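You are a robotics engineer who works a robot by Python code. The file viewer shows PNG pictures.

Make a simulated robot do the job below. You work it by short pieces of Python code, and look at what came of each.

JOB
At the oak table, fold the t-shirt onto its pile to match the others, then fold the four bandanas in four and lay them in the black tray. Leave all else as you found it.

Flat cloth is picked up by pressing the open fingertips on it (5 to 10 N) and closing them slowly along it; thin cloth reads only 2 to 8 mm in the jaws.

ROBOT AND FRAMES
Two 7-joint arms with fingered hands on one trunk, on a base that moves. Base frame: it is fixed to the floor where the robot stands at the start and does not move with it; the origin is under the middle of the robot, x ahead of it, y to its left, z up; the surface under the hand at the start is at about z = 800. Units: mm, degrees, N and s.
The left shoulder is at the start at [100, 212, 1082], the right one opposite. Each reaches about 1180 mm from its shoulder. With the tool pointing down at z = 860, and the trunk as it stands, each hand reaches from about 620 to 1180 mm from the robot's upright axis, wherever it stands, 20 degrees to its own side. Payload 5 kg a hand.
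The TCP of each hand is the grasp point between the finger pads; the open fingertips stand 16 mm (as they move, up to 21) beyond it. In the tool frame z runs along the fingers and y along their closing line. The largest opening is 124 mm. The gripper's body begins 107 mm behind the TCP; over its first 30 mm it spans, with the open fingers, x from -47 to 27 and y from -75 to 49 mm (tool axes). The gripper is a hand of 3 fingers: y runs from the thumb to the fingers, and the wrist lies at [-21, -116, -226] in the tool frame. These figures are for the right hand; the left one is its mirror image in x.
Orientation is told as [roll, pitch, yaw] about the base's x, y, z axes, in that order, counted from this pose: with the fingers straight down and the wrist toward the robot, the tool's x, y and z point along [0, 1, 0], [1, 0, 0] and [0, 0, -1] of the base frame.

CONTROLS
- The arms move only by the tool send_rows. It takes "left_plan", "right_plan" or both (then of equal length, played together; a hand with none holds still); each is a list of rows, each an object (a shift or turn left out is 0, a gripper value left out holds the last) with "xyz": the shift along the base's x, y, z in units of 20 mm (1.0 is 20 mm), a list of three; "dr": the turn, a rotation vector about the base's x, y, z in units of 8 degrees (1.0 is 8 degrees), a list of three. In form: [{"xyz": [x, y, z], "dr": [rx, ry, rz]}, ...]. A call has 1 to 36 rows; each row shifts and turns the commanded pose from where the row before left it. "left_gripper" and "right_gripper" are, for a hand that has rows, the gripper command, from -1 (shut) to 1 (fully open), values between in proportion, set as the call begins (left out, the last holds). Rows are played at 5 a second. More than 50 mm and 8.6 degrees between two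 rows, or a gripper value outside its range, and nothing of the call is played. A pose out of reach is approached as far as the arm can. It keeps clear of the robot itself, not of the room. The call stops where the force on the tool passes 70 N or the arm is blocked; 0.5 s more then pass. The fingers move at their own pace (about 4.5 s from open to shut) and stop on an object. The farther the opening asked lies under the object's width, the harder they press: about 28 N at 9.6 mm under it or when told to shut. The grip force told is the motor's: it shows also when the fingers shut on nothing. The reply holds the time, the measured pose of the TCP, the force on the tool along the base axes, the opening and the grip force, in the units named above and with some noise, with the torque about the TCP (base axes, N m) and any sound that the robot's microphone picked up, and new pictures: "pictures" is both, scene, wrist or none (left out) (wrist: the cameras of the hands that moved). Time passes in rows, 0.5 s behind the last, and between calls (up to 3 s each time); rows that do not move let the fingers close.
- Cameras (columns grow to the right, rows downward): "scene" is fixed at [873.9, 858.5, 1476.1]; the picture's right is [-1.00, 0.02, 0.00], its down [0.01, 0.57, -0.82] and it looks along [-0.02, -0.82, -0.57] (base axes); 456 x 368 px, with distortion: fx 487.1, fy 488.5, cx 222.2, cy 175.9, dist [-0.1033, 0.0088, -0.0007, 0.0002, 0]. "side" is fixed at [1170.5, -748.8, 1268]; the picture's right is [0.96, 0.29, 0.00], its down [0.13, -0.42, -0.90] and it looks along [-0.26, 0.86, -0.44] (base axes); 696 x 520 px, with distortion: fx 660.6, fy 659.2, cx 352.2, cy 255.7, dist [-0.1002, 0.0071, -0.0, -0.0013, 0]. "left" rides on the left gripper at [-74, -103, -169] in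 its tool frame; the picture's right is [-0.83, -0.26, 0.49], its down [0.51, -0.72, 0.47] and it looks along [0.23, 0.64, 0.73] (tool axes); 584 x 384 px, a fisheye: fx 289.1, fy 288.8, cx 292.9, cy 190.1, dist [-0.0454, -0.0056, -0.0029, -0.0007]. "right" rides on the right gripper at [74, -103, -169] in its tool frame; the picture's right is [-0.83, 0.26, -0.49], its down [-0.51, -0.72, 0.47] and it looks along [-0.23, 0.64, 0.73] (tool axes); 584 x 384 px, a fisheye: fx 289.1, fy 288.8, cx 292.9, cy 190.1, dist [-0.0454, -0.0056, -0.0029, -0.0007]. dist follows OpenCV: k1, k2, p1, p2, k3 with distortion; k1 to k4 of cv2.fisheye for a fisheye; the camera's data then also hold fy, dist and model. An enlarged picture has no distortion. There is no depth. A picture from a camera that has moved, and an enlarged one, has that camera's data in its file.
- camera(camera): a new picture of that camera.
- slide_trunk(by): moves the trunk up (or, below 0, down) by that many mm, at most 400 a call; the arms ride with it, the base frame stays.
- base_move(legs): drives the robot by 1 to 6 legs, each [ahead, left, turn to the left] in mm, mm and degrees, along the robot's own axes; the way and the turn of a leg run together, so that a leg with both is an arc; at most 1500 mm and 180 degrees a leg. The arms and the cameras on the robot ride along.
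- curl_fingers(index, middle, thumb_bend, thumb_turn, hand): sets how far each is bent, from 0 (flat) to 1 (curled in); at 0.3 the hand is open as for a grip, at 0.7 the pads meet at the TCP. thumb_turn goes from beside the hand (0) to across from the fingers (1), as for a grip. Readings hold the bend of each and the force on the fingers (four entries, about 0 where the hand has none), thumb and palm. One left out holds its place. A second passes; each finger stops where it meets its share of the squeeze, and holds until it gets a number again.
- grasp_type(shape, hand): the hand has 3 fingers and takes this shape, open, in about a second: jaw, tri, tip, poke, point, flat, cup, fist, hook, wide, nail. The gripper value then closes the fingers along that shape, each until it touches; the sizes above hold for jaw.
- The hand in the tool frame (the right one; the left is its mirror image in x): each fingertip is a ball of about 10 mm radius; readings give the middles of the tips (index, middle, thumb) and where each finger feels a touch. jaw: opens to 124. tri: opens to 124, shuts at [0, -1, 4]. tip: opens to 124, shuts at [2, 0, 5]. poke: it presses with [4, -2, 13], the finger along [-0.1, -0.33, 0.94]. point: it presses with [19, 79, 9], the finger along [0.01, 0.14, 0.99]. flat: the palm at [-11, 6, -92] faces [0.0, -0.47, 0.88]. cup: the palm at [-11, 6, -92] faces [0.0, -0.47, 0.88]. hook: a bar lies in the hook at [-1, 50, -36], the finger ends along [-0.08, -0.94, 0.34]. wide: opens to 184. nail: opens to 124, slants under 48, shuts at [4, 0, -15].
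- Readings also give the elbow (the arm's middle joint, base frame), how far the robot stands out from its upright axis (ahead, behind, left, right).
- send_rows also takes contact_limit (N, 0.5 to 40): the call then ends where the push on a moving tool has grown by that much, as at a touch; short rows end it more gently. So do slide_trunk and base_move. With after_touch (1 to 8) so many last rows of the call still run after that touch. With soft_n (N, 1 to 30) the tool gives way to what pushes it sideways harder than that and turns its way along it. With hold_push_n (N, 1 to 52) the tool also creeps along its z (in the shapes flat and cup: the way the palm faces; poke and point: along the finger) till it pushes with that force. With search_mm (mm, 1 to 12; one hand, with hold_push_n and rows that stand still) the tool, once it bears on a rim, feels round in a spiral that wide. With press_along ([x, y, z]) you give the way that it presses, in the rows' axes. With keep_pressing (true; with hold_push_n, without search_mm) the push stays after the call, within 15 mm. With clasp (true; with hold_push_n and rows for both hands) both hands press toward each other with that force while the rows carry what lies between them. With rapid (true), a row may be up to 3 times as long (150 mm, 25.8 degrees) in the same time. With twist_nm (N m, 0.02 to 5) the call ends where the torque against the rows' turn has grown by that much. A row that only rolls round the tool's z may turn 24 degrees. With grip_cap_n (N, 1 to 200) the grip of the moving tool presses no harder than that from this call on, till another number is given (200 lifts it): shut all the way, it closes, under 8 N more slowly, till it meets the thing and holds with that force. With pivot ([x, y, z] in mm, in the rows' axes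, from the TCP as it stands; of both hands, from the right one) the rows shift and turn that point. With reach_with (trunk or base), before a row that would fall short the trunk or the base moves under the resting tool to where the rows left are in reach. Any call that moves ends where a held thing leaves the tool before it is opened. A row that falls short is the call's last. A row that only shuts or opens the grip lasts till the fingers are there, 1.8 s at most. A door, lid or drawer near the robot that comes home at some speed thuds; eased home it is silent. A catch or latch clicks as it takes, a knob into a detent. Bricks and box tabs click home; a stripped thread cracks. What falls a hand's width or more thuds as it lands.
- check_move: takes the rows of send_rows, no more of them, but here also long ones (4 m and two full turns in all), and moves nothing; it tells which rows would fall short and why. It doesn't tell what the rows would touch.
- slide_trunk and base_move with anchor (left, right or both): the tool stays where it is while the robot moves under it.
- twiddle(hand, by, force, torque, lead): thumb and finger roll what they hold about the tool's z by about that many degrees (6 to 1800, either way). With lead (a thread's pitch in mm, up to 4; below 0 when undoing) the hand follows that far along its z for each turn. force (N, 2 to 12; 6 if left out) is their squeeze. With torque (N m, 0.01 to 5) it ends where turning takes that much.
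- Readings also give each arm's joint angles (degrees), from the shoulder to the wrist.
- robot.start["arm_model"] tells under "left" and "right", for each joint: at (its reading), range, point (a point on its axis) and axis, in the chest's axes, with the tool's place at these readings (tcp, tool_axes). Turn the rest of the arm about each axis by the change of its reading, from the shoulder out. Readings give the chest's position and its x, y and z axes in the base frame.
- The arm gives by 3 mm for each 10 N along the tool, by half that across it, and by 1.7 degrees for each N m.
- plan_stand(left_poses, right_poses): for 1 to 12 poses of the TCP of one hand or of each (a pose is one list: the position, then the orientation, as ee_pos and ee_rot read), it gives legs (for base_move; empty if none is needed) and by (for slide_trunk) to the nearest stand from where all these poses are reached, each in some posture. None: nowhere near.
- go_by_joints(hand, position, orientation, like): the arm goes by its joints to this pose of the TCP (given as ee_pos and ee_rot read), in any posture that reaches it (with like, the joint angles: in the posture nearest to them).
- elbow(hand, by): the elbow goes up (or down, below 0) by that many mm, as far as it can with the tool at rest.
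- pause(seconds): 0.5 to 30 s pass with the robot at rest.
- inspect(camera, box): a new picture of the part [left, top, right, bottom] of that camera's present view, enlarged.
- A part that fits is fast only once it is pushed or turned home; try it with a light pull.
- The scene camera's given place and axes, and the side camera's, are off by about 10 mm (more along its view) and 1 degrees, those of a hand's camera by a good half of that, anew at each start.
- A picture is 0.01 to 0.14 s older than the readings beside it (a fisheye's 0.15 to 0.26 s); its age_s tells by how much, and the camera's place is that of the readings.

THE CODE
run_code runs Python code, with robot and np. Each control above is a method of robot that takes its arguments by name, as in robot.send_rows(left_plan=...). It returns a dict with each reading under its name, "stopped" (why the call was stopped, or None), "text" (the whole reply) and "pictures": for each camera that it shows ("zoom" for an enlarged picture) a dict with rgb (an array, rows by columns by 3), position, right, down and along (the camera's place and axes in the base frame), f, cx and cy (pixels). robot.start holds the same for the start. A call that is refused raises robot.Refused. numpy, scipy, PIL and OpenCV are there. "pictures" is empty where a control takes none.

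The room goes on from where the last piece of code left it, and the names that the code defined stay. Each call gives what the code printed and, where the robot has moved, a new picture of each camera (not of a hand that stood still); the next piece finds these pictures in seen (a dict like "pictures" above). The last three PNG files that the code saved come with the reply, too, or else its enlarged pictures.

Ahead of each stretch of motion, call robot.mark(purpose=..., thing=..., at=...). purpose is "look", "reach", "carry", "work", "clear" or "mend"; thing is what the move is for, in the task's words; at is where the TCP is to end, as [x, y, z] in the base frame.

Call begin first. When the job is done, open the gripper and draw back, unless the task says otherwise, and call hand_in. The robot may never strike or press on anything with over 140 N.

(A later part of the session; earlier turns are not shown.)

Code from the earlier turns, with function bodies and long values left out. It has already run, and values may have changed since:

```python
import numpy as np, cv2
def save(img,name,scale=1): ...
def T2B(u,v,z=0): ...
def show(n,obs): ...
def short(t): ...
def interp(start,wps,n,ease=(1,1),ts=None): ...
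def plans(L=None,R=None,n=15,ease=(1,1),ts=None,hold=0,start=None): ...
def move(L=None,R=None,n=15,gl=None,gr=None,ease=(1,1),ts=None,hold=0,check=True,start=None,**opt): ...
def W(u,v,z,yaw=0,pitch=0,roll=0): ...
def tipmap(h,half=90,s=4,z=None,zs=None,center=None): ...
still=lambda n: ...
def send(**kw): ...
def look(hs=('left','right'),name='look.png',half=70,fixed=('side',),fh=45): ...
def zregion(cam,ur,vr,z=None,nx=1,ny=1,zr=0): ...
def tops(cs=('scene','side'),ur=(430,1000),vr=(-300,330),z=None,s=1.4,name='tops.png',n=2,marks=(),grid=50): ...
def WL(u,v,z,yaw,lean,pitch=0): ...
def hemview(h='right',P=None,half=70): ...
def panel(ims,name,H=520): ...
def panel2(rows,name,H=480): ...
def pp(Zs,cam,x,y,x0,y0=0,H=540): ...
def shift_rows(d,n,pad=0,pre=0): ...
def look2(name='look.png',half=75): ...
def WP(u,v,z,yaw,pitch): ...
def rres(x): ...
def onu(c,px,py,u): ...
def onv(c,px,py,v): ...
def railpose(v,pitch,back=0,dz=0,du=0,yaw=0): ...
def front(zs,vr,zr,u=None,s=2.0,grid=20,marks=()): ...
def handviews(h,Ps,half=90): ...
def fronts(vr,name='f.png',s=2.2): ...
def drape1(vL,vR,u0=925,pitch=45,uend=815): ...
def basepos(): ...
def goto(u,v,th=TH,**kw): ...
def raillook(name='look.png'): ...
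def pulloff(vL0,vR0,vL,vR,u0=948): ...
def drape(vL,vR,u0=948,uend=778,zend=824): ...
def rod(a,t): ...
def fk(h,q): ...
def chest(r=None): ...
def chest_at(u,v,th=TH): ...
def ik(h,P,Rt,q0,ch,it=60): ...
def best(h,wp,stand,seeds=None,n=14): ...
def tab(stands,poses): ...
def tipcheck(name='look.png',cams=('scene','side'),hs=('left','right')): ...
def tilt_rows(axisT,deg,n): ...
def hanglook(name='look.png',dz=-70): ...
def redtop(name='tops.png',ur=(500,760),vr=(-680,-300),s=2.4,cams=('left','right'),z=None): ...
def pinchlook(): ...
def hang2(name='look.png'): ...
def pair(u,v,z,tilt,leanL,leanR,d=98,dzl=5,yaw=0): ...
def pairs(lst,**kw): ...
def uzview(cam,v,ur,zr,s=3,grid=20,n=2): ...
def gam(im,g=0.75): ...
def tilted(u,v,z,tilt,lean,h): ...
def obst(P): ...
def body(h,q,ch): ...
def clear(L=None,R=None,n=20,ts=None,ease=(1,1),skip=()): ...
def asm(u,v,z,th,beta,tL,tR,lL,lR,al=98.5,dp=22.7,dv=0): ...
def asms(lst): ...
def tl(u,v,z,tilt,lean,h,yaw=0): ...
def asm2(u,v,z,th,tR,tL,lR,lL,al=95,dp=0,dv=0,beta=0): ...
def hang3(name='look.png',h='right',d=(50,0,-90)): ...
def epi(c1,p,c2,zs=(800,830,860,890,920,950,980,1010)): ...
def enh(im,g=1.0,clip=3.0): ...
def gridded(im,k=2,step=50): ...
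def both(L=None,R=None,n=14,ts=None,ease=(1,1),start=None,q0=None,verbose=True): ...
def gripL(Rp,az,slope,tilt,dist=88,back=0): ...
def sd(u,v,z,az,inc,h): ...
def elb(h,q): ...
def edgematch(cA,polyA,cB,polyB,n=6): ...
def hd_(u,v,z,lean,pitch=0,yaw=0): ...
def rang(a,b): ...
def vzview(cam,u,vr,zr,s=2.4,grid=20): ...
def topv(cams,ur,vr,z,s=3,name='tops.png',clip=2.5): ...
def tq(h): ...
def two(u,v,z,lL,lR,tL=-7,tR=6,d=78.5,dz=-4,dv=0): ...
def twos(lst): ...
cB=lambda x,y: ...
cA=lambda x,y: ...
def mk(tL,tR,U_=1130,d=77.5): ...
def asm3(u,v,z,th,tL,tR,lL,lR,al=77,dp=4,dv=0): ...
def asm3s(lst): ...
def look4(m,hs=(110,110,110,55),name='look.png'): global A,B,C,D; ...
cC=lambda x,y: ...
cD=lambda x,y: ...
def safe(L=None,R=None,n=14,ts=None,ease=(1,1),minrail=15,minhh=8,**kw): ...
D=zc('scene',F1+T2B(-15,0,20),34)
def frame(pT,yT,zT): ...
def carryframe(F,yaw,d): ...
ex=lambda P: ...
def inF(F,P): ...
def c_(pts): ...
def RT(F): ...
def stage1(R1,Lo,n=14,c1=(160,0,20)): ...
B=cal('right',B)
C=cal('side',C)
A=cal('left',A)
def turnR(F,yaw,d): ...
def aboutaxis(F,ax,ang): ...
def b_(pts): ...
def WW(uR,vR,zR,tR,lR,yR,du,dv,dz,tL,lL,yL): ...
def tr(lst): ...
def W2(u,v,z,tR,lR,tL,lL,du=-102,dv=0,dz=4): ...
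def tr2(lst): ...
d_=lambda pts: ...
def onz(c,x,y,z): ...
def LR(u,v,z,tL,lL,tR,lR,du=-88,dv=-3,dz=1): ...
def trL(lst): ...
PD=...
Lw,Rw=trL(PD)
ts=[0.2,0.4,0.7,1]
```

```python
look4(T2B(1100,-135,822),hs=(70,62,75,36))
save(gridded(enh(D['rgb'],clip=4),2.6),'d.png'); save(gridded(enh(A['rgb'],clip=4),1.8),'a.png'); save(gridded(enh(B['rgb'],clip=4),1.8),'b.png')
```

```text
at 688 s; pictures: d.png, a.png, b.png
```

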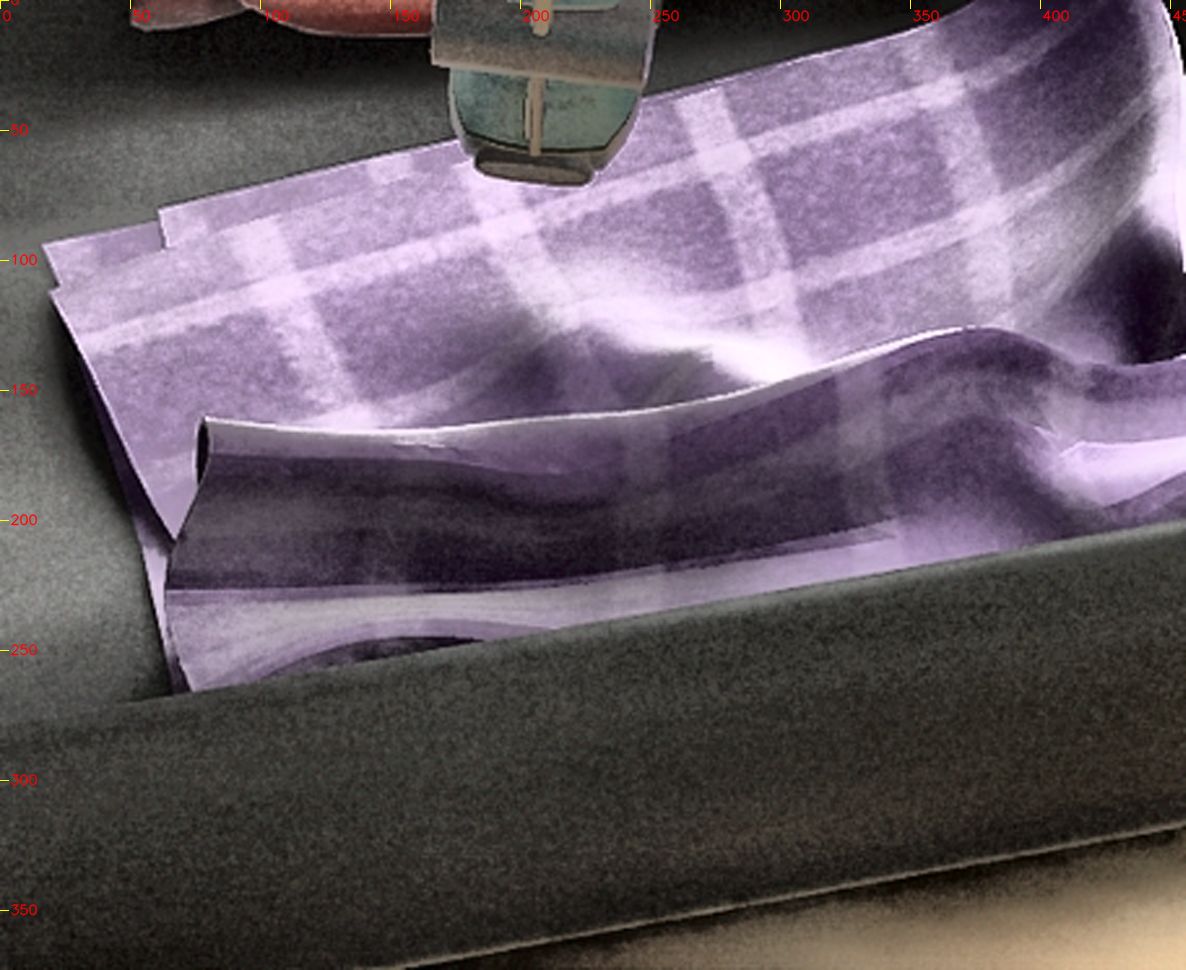

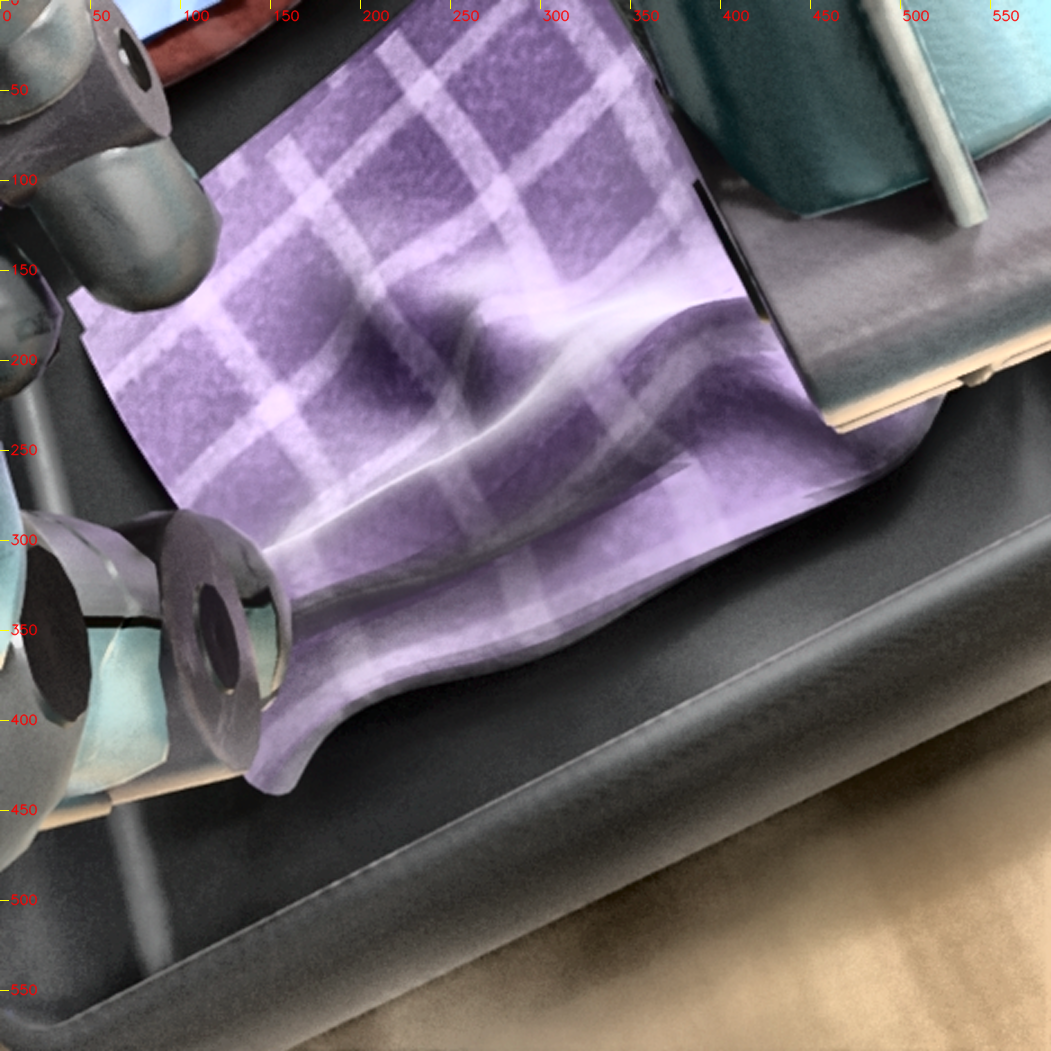

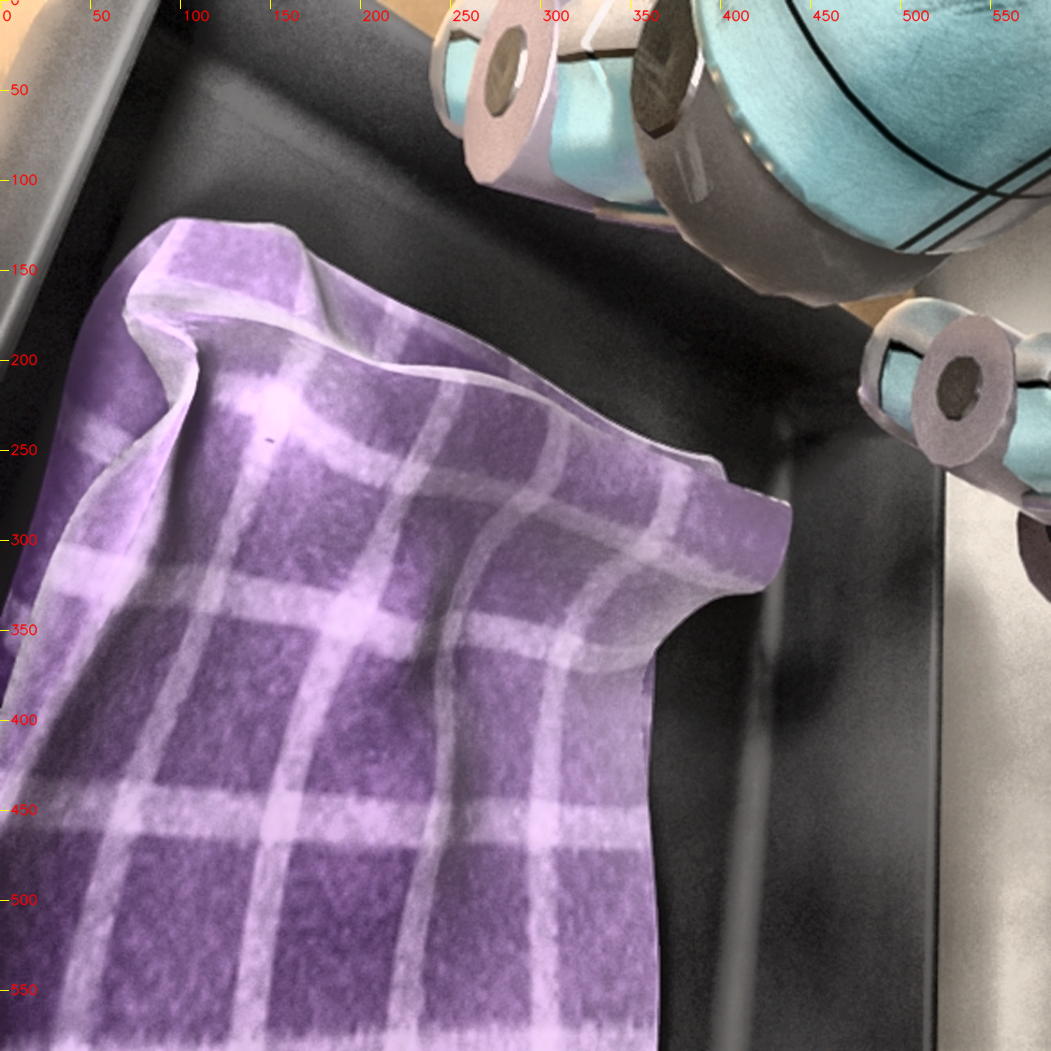

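```python
show('ridge far end',[(B,437,285),(D,79,162)])
print('ridge'); e=edgematch(B,[(400,268),(370,252),(310,222),(250,207),(190,190),(130,172),(75,165)],D,[(79,161),(130,165),(180,164),(250,157),(310,142),(370,126),(400,132),(430,141),(456,137),(490,135)])
print('ridge by A'); e=edgematch(A,[(150,305),(210,272),(270,238),(320,200),(370,175),(415,167)],D,[(79,161),(130,165),(180,164),(250,157),(310,142),(370,126),(400,132),(430,141),(456,137)])
print('front roll'); e=edgematch(A,[(155,438),(200,395),(300,363),(400,303),(490,262)],B,[(402,262),(385,250),(340,232),(280,195),(220,168),(160,130),(100,122)])
show('crossing 3rd stripe',[(B,197,343),(A,313,180),(D,305,148)]); show('crossing 2nd',[(B,152,455),(A,280,108),(D,295,113)])
for z in (809,): print('hem far',onz(D,17,94,z),onz(D,20,112,z),onz(D,62,81,z))
for z in (810,820): print('front roll A',z,[onz(A,x,y,z) for x,y in [(155,441),(200,395),(300,366),(400,305),(490,265),(524,222)]])
```

```text
ridge far end [1142.8 -126.1  849. ] [2.5 2.5]
ridge
(400, 268) [146. 165.] [1124.5 -125.9  846. ] [0.1 0.1]
(370, 252) [187. 163.] [1112.  -125.5  844.1] [0.1 0.1]
(310, 222) [270. 152.] [1086.1 -126.3  842.6] [0.1 0.1]
(250, 207) [343. 133.] [1062.9 -131.1  841.4] [0.1 0.1]
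(190, 190) [403. 133.] [1043.9 -133.2  835.7] [0.1 0.1]
(130, 172) [460. 137.] [1025.9 -134.5  829.2] [0. 0.]
(75, 165) [490. 135.] [1013.8 -138.5  823.1] [2.6 2.6]
ridge by A
(150, 305) [129. 165.] [1130.5 -133.9  840.2] [0.1 0.1]
(210, 272) [192. 163.] [1111.6 -136.2  835.1] [0.1 0.1]
(270, 238) [255. 156.] [1091.9 -137.1  833. ] [0. 0.]
(320, 200) [309. 142.] [1074.2 -139.4  833.1] [0. 0.]
(370, 175) [361. 129.] [1057.3 -135.   839.1] [0.1 0.1]
(415, 167) [397. 131.] [1046.  -130.6  839.1] [0. 0.]
front roll
(155, 438) [401. 261.] [1153.7 -109.6  816.4] [0. 0.]
(200, 395) [371. 245.] [1133.1 -112.3  821.5] [0. 0.]
(300, 363) [301. 208.] [1104.3 -110.3  813.8] [0.1 0.1]
(400, 303) [231. 173.] [1071.5 -112.1  813.6] [0.1 0.1]
(490, 262) [172. 138.] [1045.8 -111.3  812.2] [0. 0.]
crossing 3rd stripe [1078.1 -160.9  810.7] [1.3 2.8 2.1]
crossing 2nd [1079.4 -191.   803. ] [2.7 2.4 0.6]
hem far [1171.9 -218.7  809. ] [1170.8 -208.6  809. ] [1156.7 -222.   809. ]
front roll A 810 [array([1157.5, -111.4,  810. ]), array([1138.7, -117.2,  810. ]), array([1106.1, -111.1,  810. ]), array([1072.7, -113.2,  810. ]), array([1046.5, -111.5,  810. ]), array([1033.3, -117.3,  810. ])]
front roll A 820 [array([1151.9, -107.3,  820. ]), array([1133.8, -112.9,  820. ]), array([1102.4, -107.1,  820. ]), array([1070.2, -109.1,  820. ]), array([1044.9, -107.4,  820. ]), array([1032.2, -113. ,  820. ])]
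at 688 s; pictures: none, as the robot has not moved
```

```python
PS=[(1118,-178,895,8,-5,11,-7,-88,0,1),(1122,-181,848,8,-8,11,-8,-82,-2,-3),(1122,-161,843,8,-8,10,-8,-82,-2,-4),(1122,-142,835,8,-8,10,-8,-82,-1,-3),(1118,-140,865,8,-6,11,-7,-84,0,0),(1085,-110,925,8,2,10,-6,-94,0,1)]
Lw,Rw=trL(PS); ts=[0.18,0.36,0.5,0.66,0.8,1]; both(Lw,Rw,n=24,ts=ts)
robot.mark(purpose='mend',thing='purple bandana: smooth its fold down',at=Lw[3][0].tolist())
r=safe(Lw,Rw,n=26,ts=ts,minhh=0,hold=2)
look4(T2B(1090,-160,820),hs=(110,80,110,45))
```

```text
hand-hand (3, 'palm', 'palm', 13) margin {'left': 36, 'right': 36} err {'left': np.float64(0.1), 'right': np.float64(0.0)} {'l:table': (36, 'fing', 13), 'l:tray': (18, 'thumb', 14), 'r:table': (34, 'thumb', 13), 'r:tray': (14, 'fing', 14)}
>> ["left joints allow a turn about the tool's z of: [60.0, -90.0]", "right joints allow a turn about the tool's z of: [110.0, -90.0]"]
t=694.2 stopped=None base=[227.8, -290.5, 13.4] chest=[306.0, -272.2, 1096.1]
 left: T=[1085.0, -110.0, 931.0] rpyT=[8.2, -1.8, -90.6] F=[-0.4, 0.0, 0.2] w=24.5 grip=0.0 ff=[0.1, 0.0, 0.0, 0.0, 0.1, 0.0] elbowT=[655.0, 138.0, 1087.0] q=[125.7, 36.7, -78.8, 58.9, 117.8, -78.3, -72.8]
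    tips=[[-7.9, 21.6, 5.5], [15.4, 22.7, 5.3], [-0.7, -22.9, 2.5]] tipsT=[[1077.8, -131.7, 925.1], [1100.8, -133.0, 928.7], [1084.9, -87.2, 927.7]]
 right: T=[991.3, -110.5, 926.2] rpyT=[-10.0, -5.9, 90.7] F=[-0.3, 0.0, 0.2] w=25.7 grip=0.1 ff=[0.0, 0.0, 0.0, 0.0, 0.0, 0.0] elbowT=[729.0, -616.0, 1107.0] q=[128.8, 13.2, -87.1, 73.5, 107.3, -52.6, -37.7]
    tips=[[7.6, 22.2, 5.7], [-15.8, 21.6, 5.3], [-0.4, -22.9, 2.8]] tipsT=[[984.6, -87.8, 921.6], [1007.6, -88.6, 926.0], [992.5, -133.0, 921.2]]
at 694 s; pictures: scene, right, left, side, look.png
```

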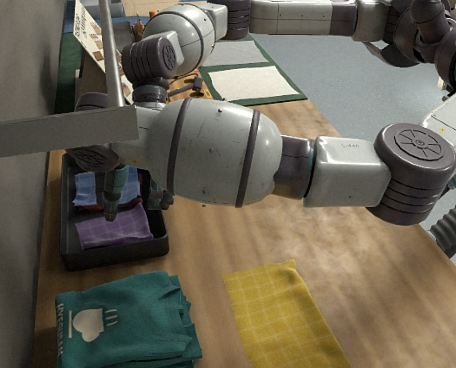

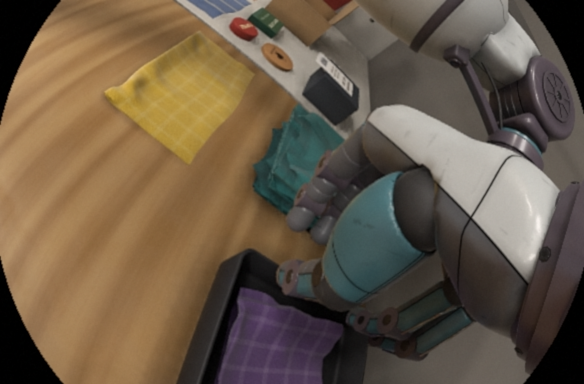

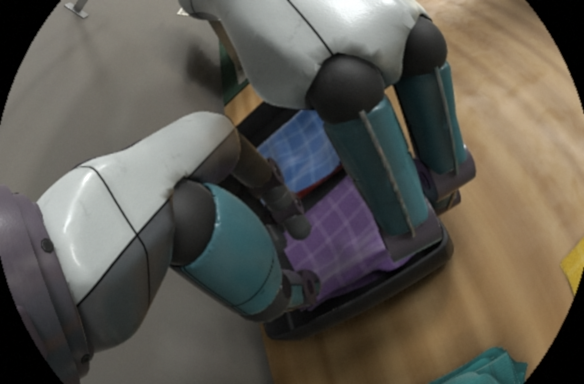

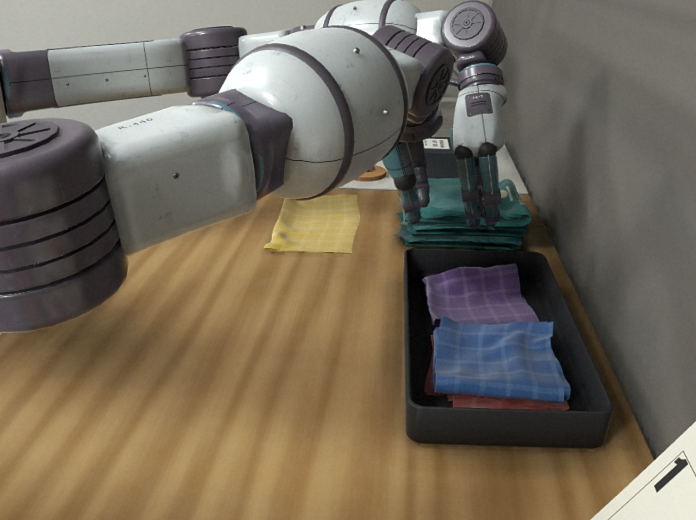

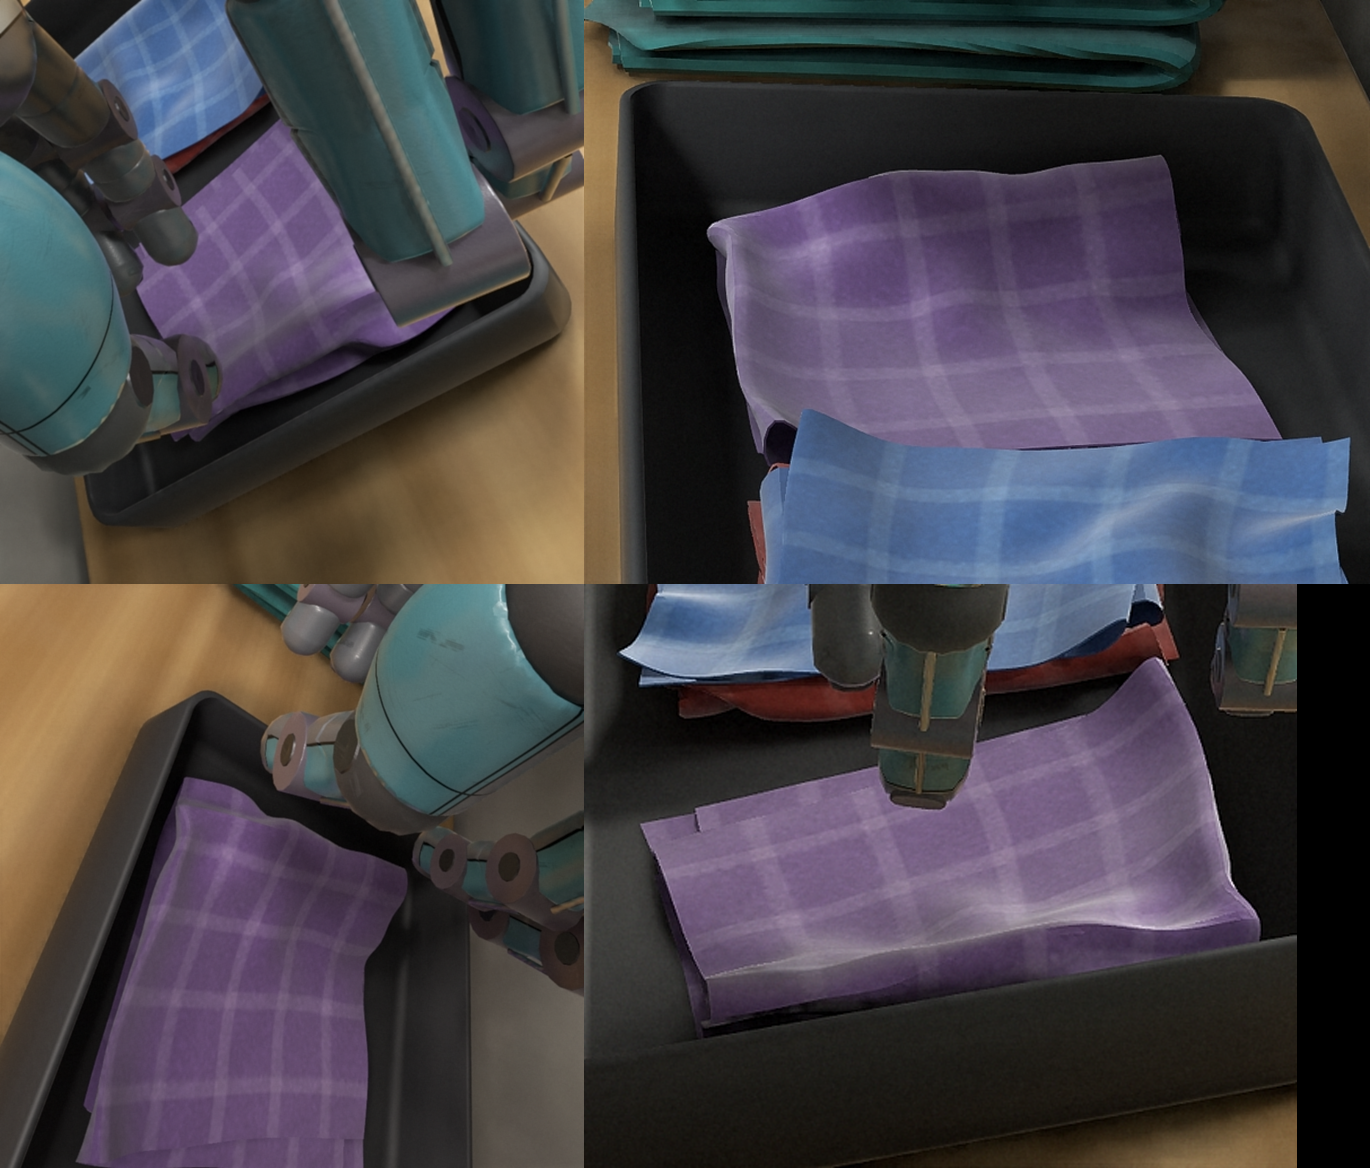

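```python
show('fold far',[cC(1165,157),cD(708,990),cB(407,875)]); show('fold near',[cC(709,232),cD(1258,920),cB(184,779)])
print('hem',onz(*cD(640,824),809),onz(*cD(695,806),810),onz(*cD(648,850),812)); show('hem near top',[cD(1158,658),cB(78,1162)])
e=edgematch(C,c_([(800,198),(880,173),(950,173),(1020,174),(1100,163)]),B,b_([(184,779),(235,785),(270,815),(320,832),(360,855),(407,872)]))
m=T2B(825,131,803)
look4(m,hs=(150,75,100,85))
```

```text
fold far [1147.9 -106.5  839.7] [2.6 1.4 3.4]
fold near [1010.1 -118.3  819.3] [4.4 4.1 6.1]
hem [1171.1 -217.4  809. ] [1156.2 -220.3  810. ] [1168.3 -201.8  812. ]
hem near top [1022.7 -244.6  815.9] [3.3 3.3]
(191.2191780821918, 175.28424657534248) [248. 212.] [1041.  -106.6  822.5] [0. 0.]
(262.041095890411, 153.152397260274) [295. 239.] [1064.  -112.6  835. ] [0.1 0.1]
(324.01027397260276, 153.152397260274) [325. 251.] [1085.6 -108.9  834. ] [0.1 0.1]
(385.97945205479454, 154.03767123287673) [355. 268.] [1106.8 -108.8  834.6] [0. 0.]
(456.80136986301375, 144.2996575342466) [390. 282.] [1130.8 -107.   838.5] [0. 0.]
at 694 s; pictures: look.png
```

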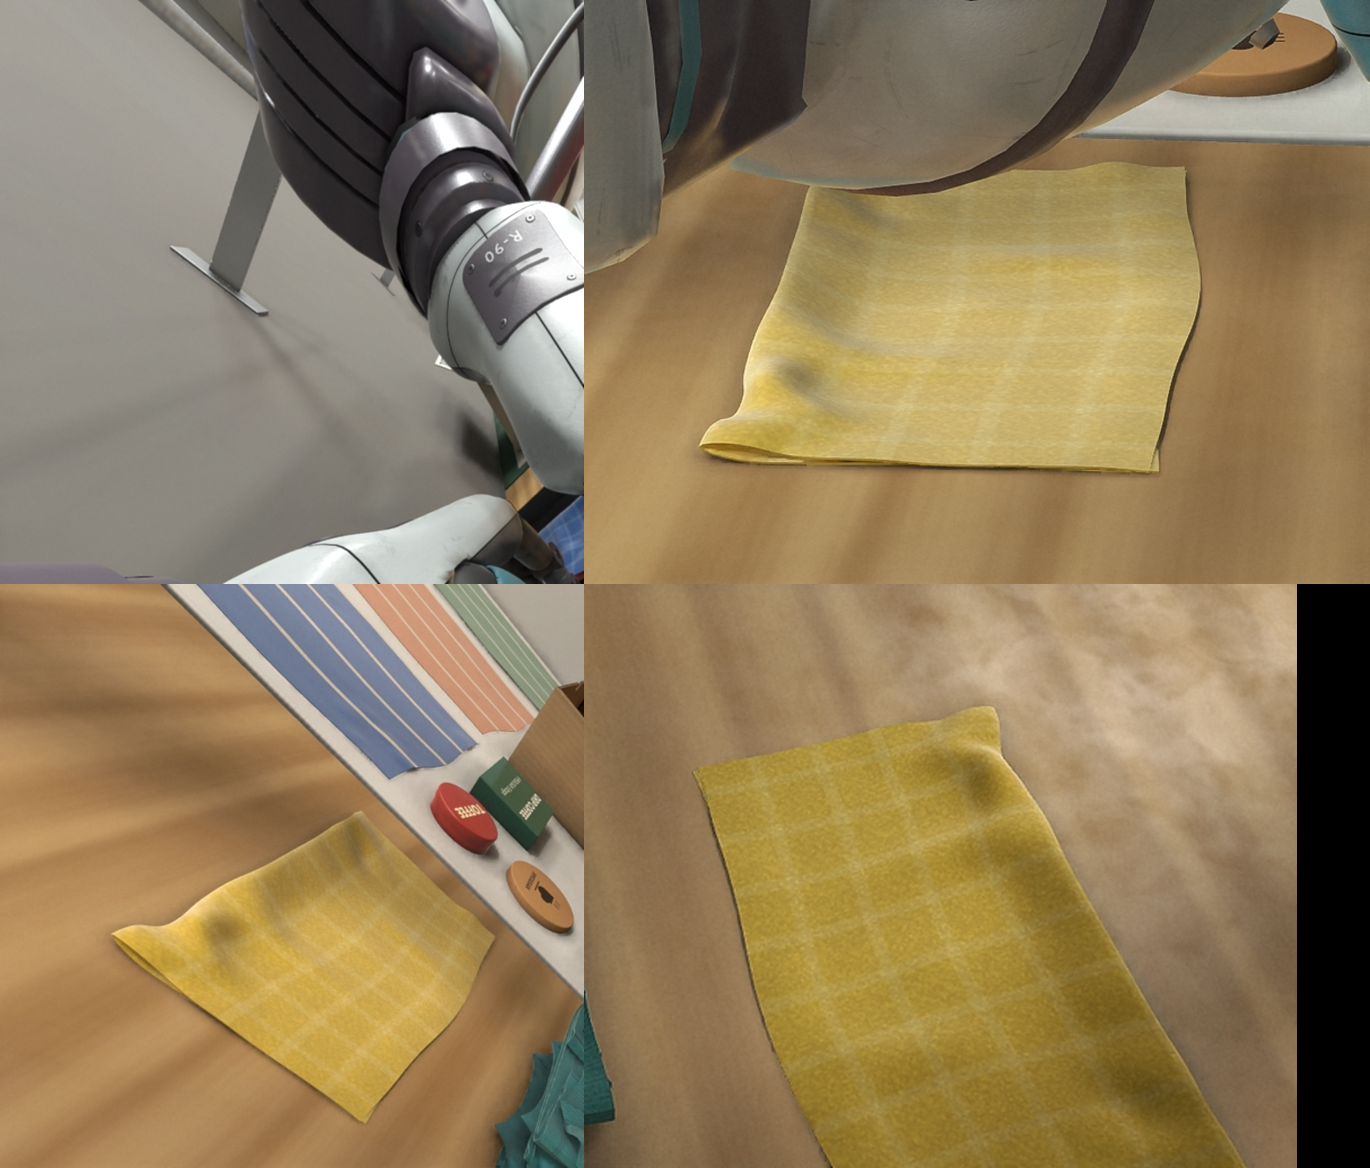

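```python
show('far right',[cC(1155,471),cD(695,769),cB(366,1120)]); show('near right',[cC(699,447),cD(992,707),cB(112,935)])
show('far left',[cC(1186,168),cB(493,936)]); print('near left',onz(*cB(361,812),806), onz(*cB(493,936),801))
print('open edge',[onz(*cC(x,y),801).tolist() for x,y in ((1152,471),(1172,380),(1192,320),(1200,285),(1195,230),(1186,168))])
print('crest',[onz(*cC(x,y),808).tolist() for x,y in ((699,447),(742,390),(760,320),(780,270),(800,210))])
print('crest D',[onz(*cD(x,y),808).tolist() for x,y in ((1002,750),(1055,830),(1085,895),(1125,965),(1175,1050),(1240,1160))])
topv(('right','side'),(720,930),(-30,300),803,s=3,clip=3)
```

```text
far right [896.3  -3.9 800.6] [1.6 0.6 2.1]
near right [749.6  -6.4 804. ] [1.2 1.3 2.4]
far left [885.2 287.8 794.2] [3.3 3.3]
near left [741.4 260.3 806. ] [882.3 272.4 801. ]
open edge [[897.0, -5.5, 801.0], [898.3, 66.8, 801.0], [901.6, 119.6, 801.0], [902.4, 152.3, 801.0], [897.1, 206.5, 801.0], [889.3, 272.9, 801.0]]
crest [[752.6, -14.4, 808.0], [758.1, 30.9, 808.0], [753.4, 90.4, 808.0], [752.3, 136.6, 808.0], [749.4, 196.5, 808.0]]
crest D [[758.1, 25.8, 808.0], [752.8, 77.2, 808.0], [754.3, 114.4, 808.0], [752.6, 152.6, 808.0], [750.2, 195.5, 808.0], [747.3, 246.1, 808.0]]
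at 694 s; pictures: tops.png
```

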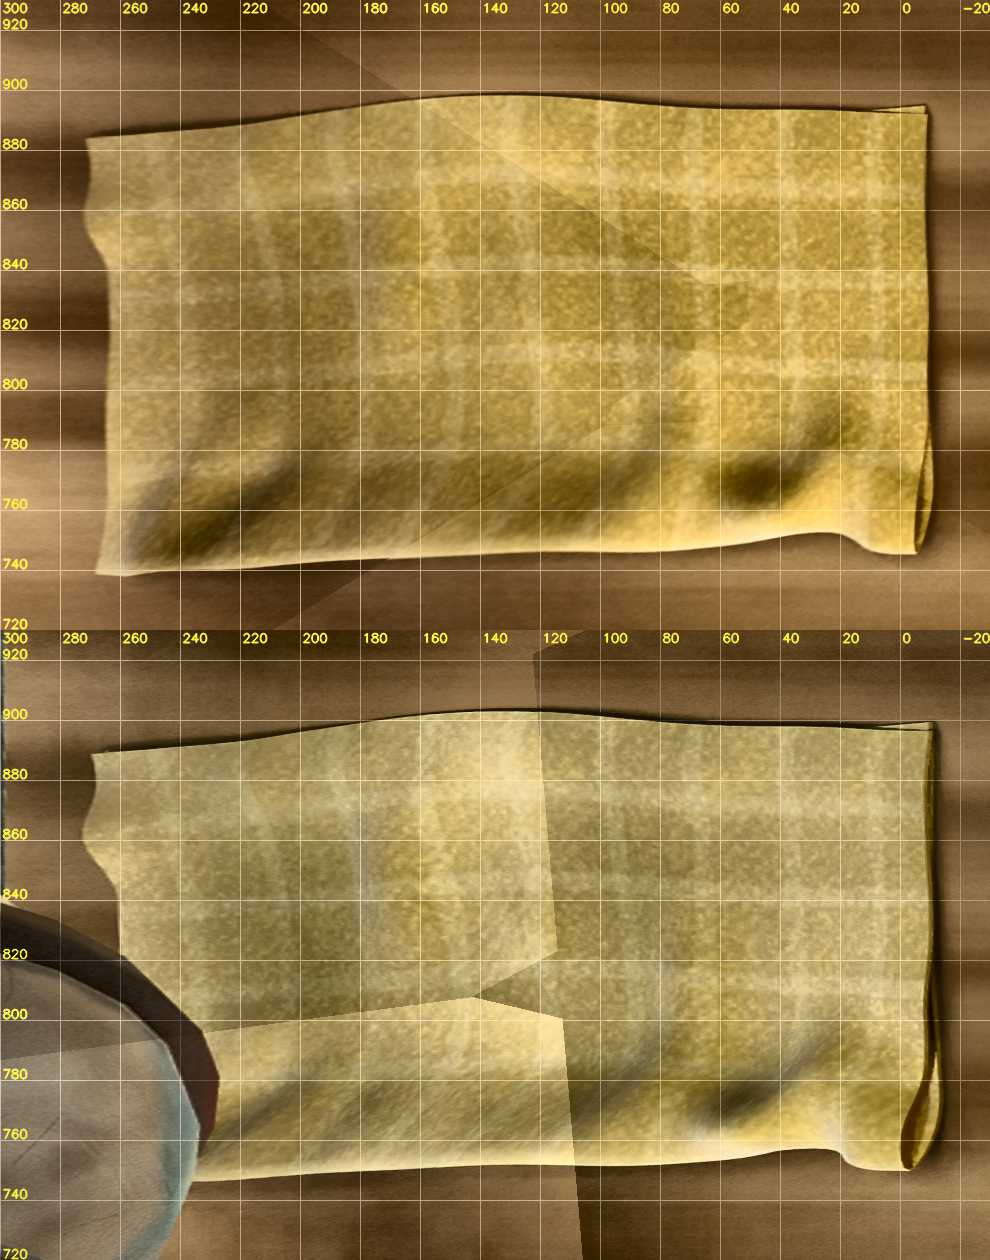

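```python
PA=[(990,-20,935,4,1,6,-3,-100,0,0),(890,100,895,1,0,3,0,-102,0,0),(874,129,831,0,0,2,0,-102,0,0)]
Lw,Rw=trL(PA)
qs,en=both(Lw,Rw,n=18); print({h:(np.round(q).tolist(),elb(h,q)) for h,q in qs.items()})
print(short(robot.check_move(**plans(Lw,Rw,18))['text']))
PC=[(874,129,816,0,0,2,0,-102,0,0),(878,120,930,0,0,2,0,-102,0,0),(930,-40,985,3,0,5,0,-102,0,0),(1040,-220,986,7,6,9,0,-102,4,1),(1135,-325,975,11,14,13,4,-102,6,2)]
PD=[(1138,-326,951,11,17,13,10,-102,5,3),(1138,-284,941,10,20,12,16,-102,4,2),(1138,-246,927,10,24,12,22,-102,3,2),(1138,-205,905,9,27,11,26,-102,2,1),(1138,-165,882,9,28,11,28,-102,0,0),(1138,-135,864,9,28,11,28,-102,0,0)]
for P,n in ((PC,24),(PD,18)):
    L2,R2=trL(P); qs,en=both(L2,R2,n=n,start=en,q0=qs); print({h:(np.round(q).tolist(),elb(h,q)) for h,q in qs.items()})
```

```text
hand-hand (17, 'palm', 'palm', 0) margin {'left': 30, 'right': 13} err {'left': np.float64(0.0), 'right': np.float64(0.0)} {'l:table': (36, 'fing', 17), 'l:pile': (56, 'fing', 9), 'r:table': (30, 'fing', 17)}
{'left': ([117.0, 68.0, -80.0, 82.0, 123.0, -83.0, -79.0], ([457.0, 311.0, 1058.0], [895.0, 245.0, 1061.0])), 'right': ([130.0, -10.0, -98.0, 76.0, 98.0, -45.0, -6.0], ([717.0, -421.0, 1112.0], [785.0, 13.0, 1057.0]))}
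every row is in reach
hand-hand (22, 'palm', 'palm', 0) margin {'left': 25, 'right': 12} err {'left': np.float64(0.0), 'right': np.float64(0.0)} {'l:rail': (34, 'wrist', 15), 'l:table': (22, 'fing', 0), 'l:pile': (59, 'palm', 0), 'r:rail': (38, 'wrist', 23), 'r:table': (17, 'fing', 0)}
{'left': ([126.0, 19.0, -74.0, 47.0, 121.0, -71.0, -72.0], ([715.0, 4.0, 1091.0], [1120.0, -158.0, 1171.0])), 'right': ([134.0, 27.0, -88.0, 76.0, 109.0, -65.0, -46.0], ([693.0, -731.0, 1148.0], [1001.0, -419.0, 1209.0]))}
hand-hand (23, 'palm', 'palm', 17) margin {'left': 28, 'right': 19} err {'left': np.float64(0.0), 'right': np.float64(0.0)} {'l:wall': (59, 'wrist', 16), 'l:table': (60, 'thumb', 17), 'l:tray': (14, 'thumb', 17), 'l:pile': (54, 'cam', 17), 'r:rail': (41, 'wrist', 0), 'r:table': (49, 'fing', 17), 'r:tray': (10, 'fing', 17)}
{'left': ([116.0, 25.0, -65.0, 30.0, 132.0, -85.0, -96.0], ([694.0, 54.0, 1017.0], [1136.0, 73.0, 1015.0])), 'right': ([134.0, -4.0, -101.0, 51.0, 99.0, -72.0, -35.0], ([726.0, -472.0, 1139.0], [1009.0, -131.0, 1117.0]))}
at 694 s; pictures: scene, side
```

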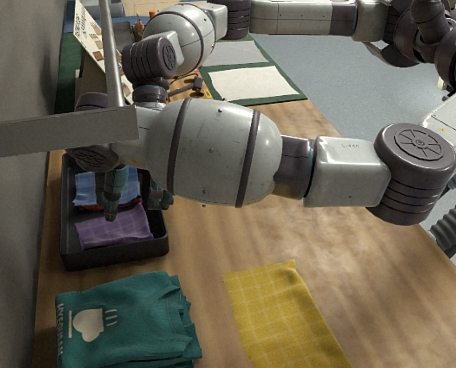

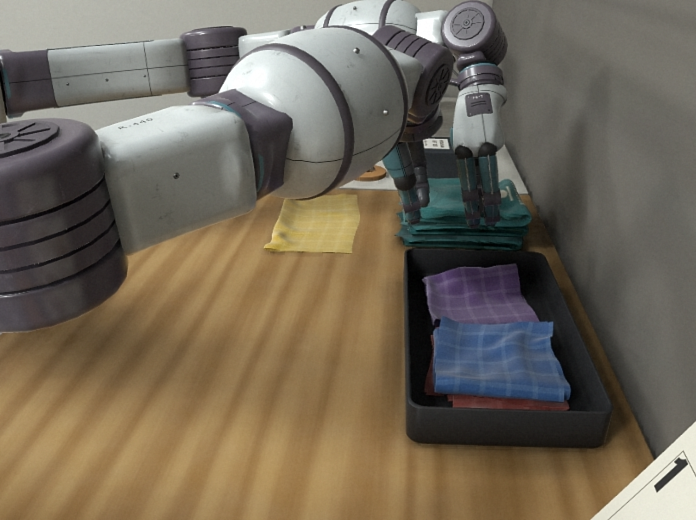

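```python
Lw,Rw=trL(PA)
robot.mark(purpose='reach',thing='yellow bandana: its middle line',at=T2B(874,129,821).tolist())
r=safe(Lw,Rw,n=18,gl=56,gr=56,ease=(1,0))
if r:
    r=send(left_plan=shift_rows((0,0,-11),3,pad=7),right_plan=shift_rows((0,0,-12),3,pad=7),hold_push_n=8); tq('left'); tq('right')
    look4(T2B(825,129,812),hs=(130,75,130,75))
```

```text
>> ["left joints allow a turn about the tool's z of: [110.0, -80.0]", "right joints allow a turn about the tool's z of: [90.0, -50.0]"]
t=698.2 stopped=None base=[227.8, -290.4, 13.4] chest=[306.2, -271.7, 1096.1]
 left: T=[874.0, 129.2, 835.5] rpyT=[0.0, 0.0, -89.8] F=[-0.4, -0.2, 0.3] w=54.6 grip=0.0 ff=[0.1, 0.1, 0.0, 0.0, 0.1, 0.0] elbowT=[457.0, 312.0, 1059.0] q=[117.7, 68.5, -81.0, 82.4, 122.9, -82.4, -78.7]
    tips=[[-7.7, 36.8, 5.3], [14.8, 37.7, 4.7], [-0.7, -37.8, 3.1]] tipsT=[[866.4, 92.4, 830.2], [888.9, 91.6, 830.8], [873.2, 167.0, 832.4]]
 right: T=[771.8, 129.7, 830.0] rpyT=[-2.0, 0.1, 90.3] F=[-0.3, -0.1, 0.0] w=54.9 grip=0.1 ff=[0.0, 0.0, 0.1, 0.1, 0.1, 0.0] elbowT=[718.0, -424.0, 1076.0] q=[125.5, -10.0, -92.6, 75.6, 91.2, -50.5, -5.6]
    tips=[[8.1, 37.3, 5.4], [-16.7, 37.9, 5.0], [0.2, -38.7, 2.9]] tipsT=[[763.7, 166.9, 824.3], [788.5, 167.6, 825.5], [771.9, 91.0, 827.2]]
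t=700.3 stopped=None base=[227.8, -290.5, 13.4] chest=[304.8, -273.2, 1096.2]
 left: T=[874.0, 128.3, 821.8] rpyT=[0.3, -0.1, -89.8] F=[0.3, 0.5, 7.9] w=56.4 grip=0.1 ff=[0.0, 0.1, 0.1, 0.1, 0.0, 0.0] elbowT=[457.0, 311.0, 1053.0] q=[116.0, 68.4, -80.6, 82.2, 122.8, -81.3, -79.8]
    tips=[[-7.7, 37.8, 4.8], [15.4, 36.5, 3.9], [0.1, -39.2, 2.7]] tipsT=[[866.5, 90.5, 817.0], [889.6, 91.9, 818.0], [874.0, 167.5, 819.0]]
 right: T=[771.9, 128.4, 813.5] rpyT=[-2.1, -0.1, 90.2] F=[0.1, 0.0, 8.6] w=54.6 grip=0.1 ff=[0.1, 0.0, 0.0, 0.0, 1.3, 0.0] elbowT=[718.0, -424.0, 1064.0] q=[124.0, -10.0, -93.1, 75.4, 89.9, -49.7, -5.6]
    tips=[[9.4, 37.1, 5.0], [-16.7, 37.9, 5.0], [0.5, -38.6, 3.9]] tipsT=[[762.6, 165.5, 808.2], [788.7, 166.4, 809.2], [771.7, 89.8, 809.5]]
left F [0.3 0.5 7.9] torque T [-0.09 -0.18  0.05] centre of push dv,du [-11.8  23.3]
right F [0.1 0.  8.6] torque T [-0.08 -0.01 -0.1 ] centre of push dv,du [-9.8  1.3]
at 700 s; pictures: scene, right, left, side, look.png
```

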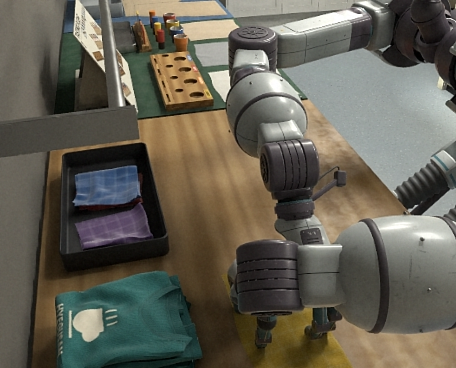

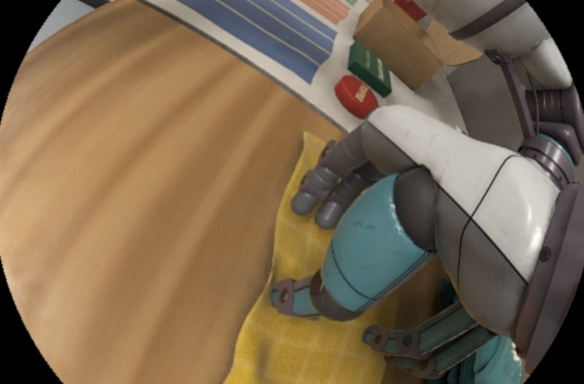

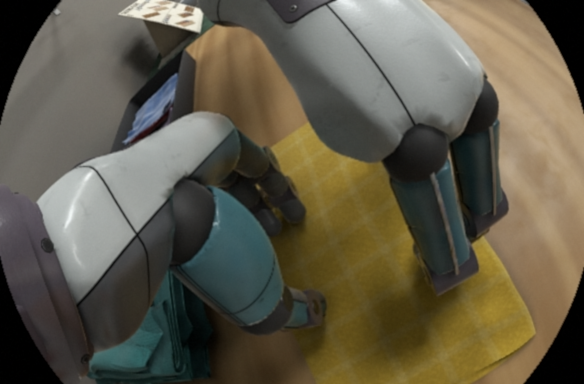

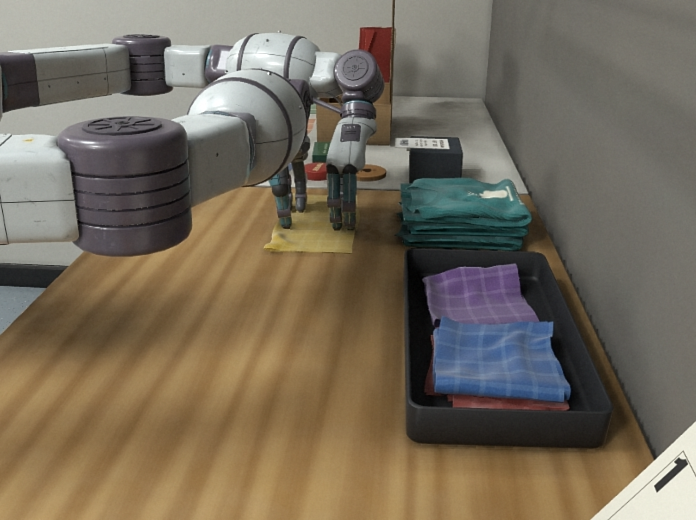

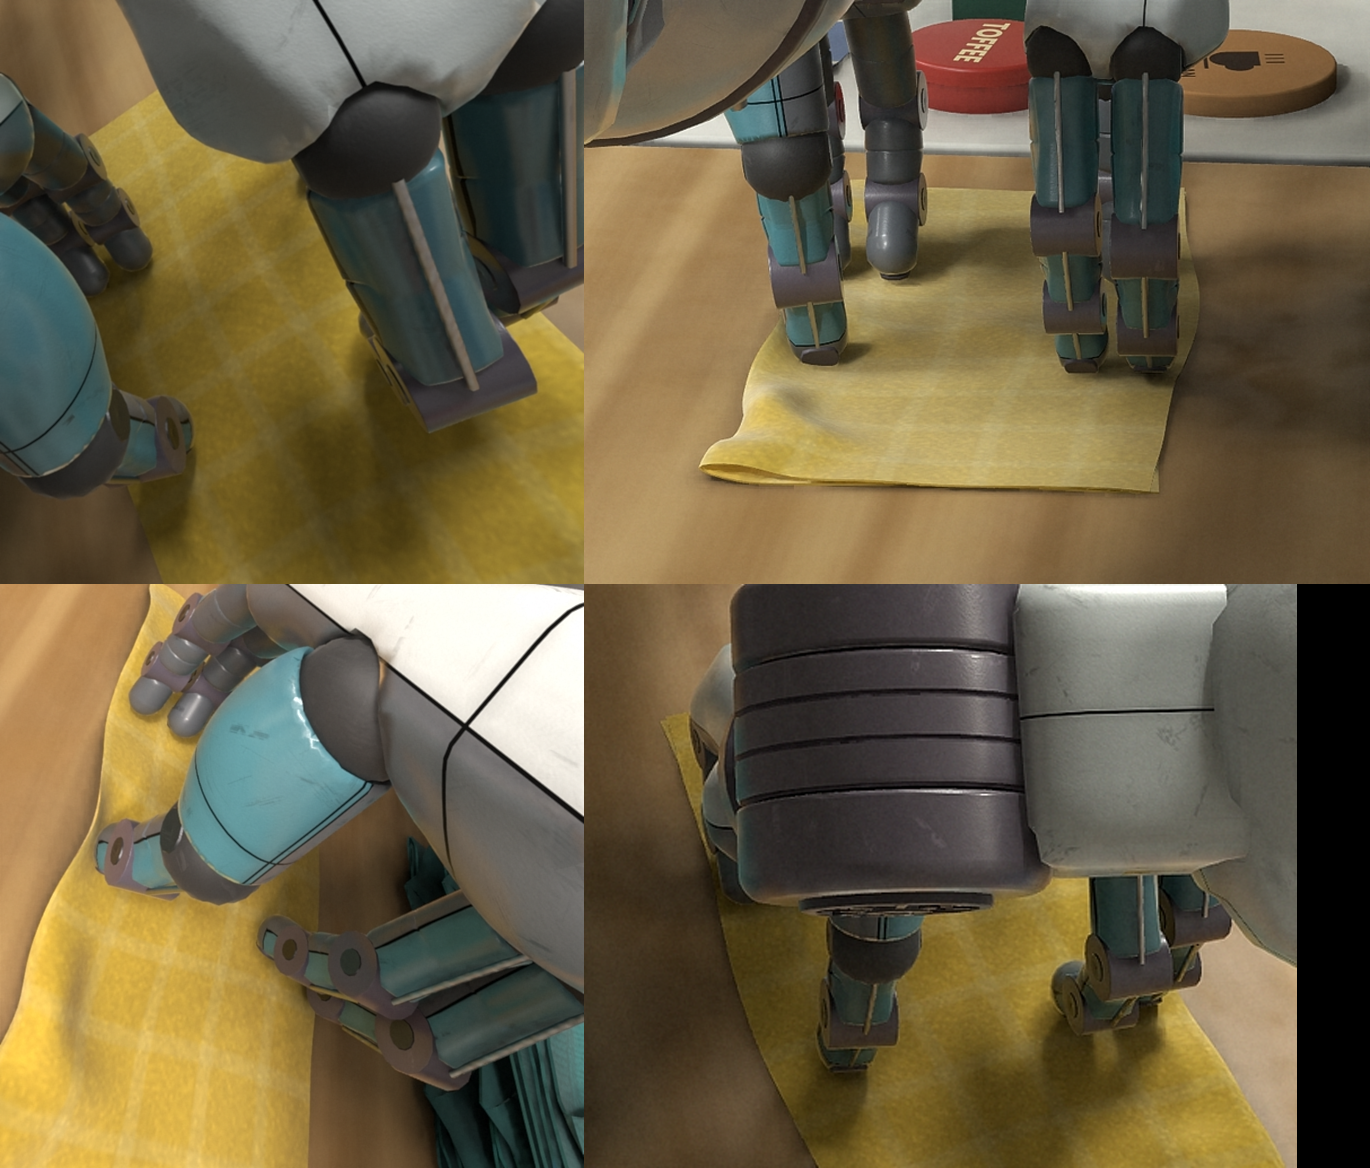

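```python
robot.mark(purpose='work',thing='yellow bandana: pinch up its middle',at=T2B(874,128,821).tolist())
r=send(left_plan=still(13),right_plan=still(13),left_gripper=-1,right_gripper=-1,hold_push_n=7); tq('left'); tq('right')
look4(T2B(835,129,815),hs=(130,65,130,55))
```

```text
t=705.7 stopped=None base=[227.8, -290.5, 13.4] chest=[304.7, -273.0, 1096.2]
 left: T=[873.6, 128.1, 822.7] rpyT=[0.1, -0.1, -89.8] F=[-2.3, -0.5, 6.9] w=0.0 grip=28.3 ff=[0.0, 0.0, 0.0, 0.0, 0.0, 0.1] elbowT=[457.0, 311.0, 1053.0] q=[116.0, 68.3, -80.5, 82.1, 122.7, -81.6, -79.6]
    tips=[[-10.0, 5.5, 5.8], [18.1, 2.8, 4.9], [-0.1, -13.7, 4.4]] tipsT=[[863.7, 122.5, 816.9], [891.8, 125.3, 817.8], [873.5, 141.8, 818.3]]
 right: T=[772.0, 128.8, 814.7] rpyT=[-2.3, -0.1, 90.4] F=[0.3, 0.4, 6.9] w=0.0 grip=28.1 ff=[0.0, 0.1, 0.0, 0.0, 0.1, 0.0] elbowT=[718.0, -424.0, 1064.0] q=[124.0, -10.0, -93.0, 75.4, 89.8, -49.8, -5.7]
    tips=[[7.5, 4.3, 4.7], [-16.9, 6.0, 6.0], [-2.3, -14.2, 4.3]] tipsT=[[764.7, 133.1, 809.7], [789.1, 134.9, 809.4], [774.6, 114.6, 810.5]]
left F [-2.3 -0.5  6.9] torque T [0.1  0.05 0.  ] centre of push dv,du [15. -7.]
right F [0.3 0.4 6.9] torque T [-0.05 -0.1  -0.04] centre of push dv,du [-7.8 14.6]
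at 706 s; pictures: scene, right, left, side, look.png
```

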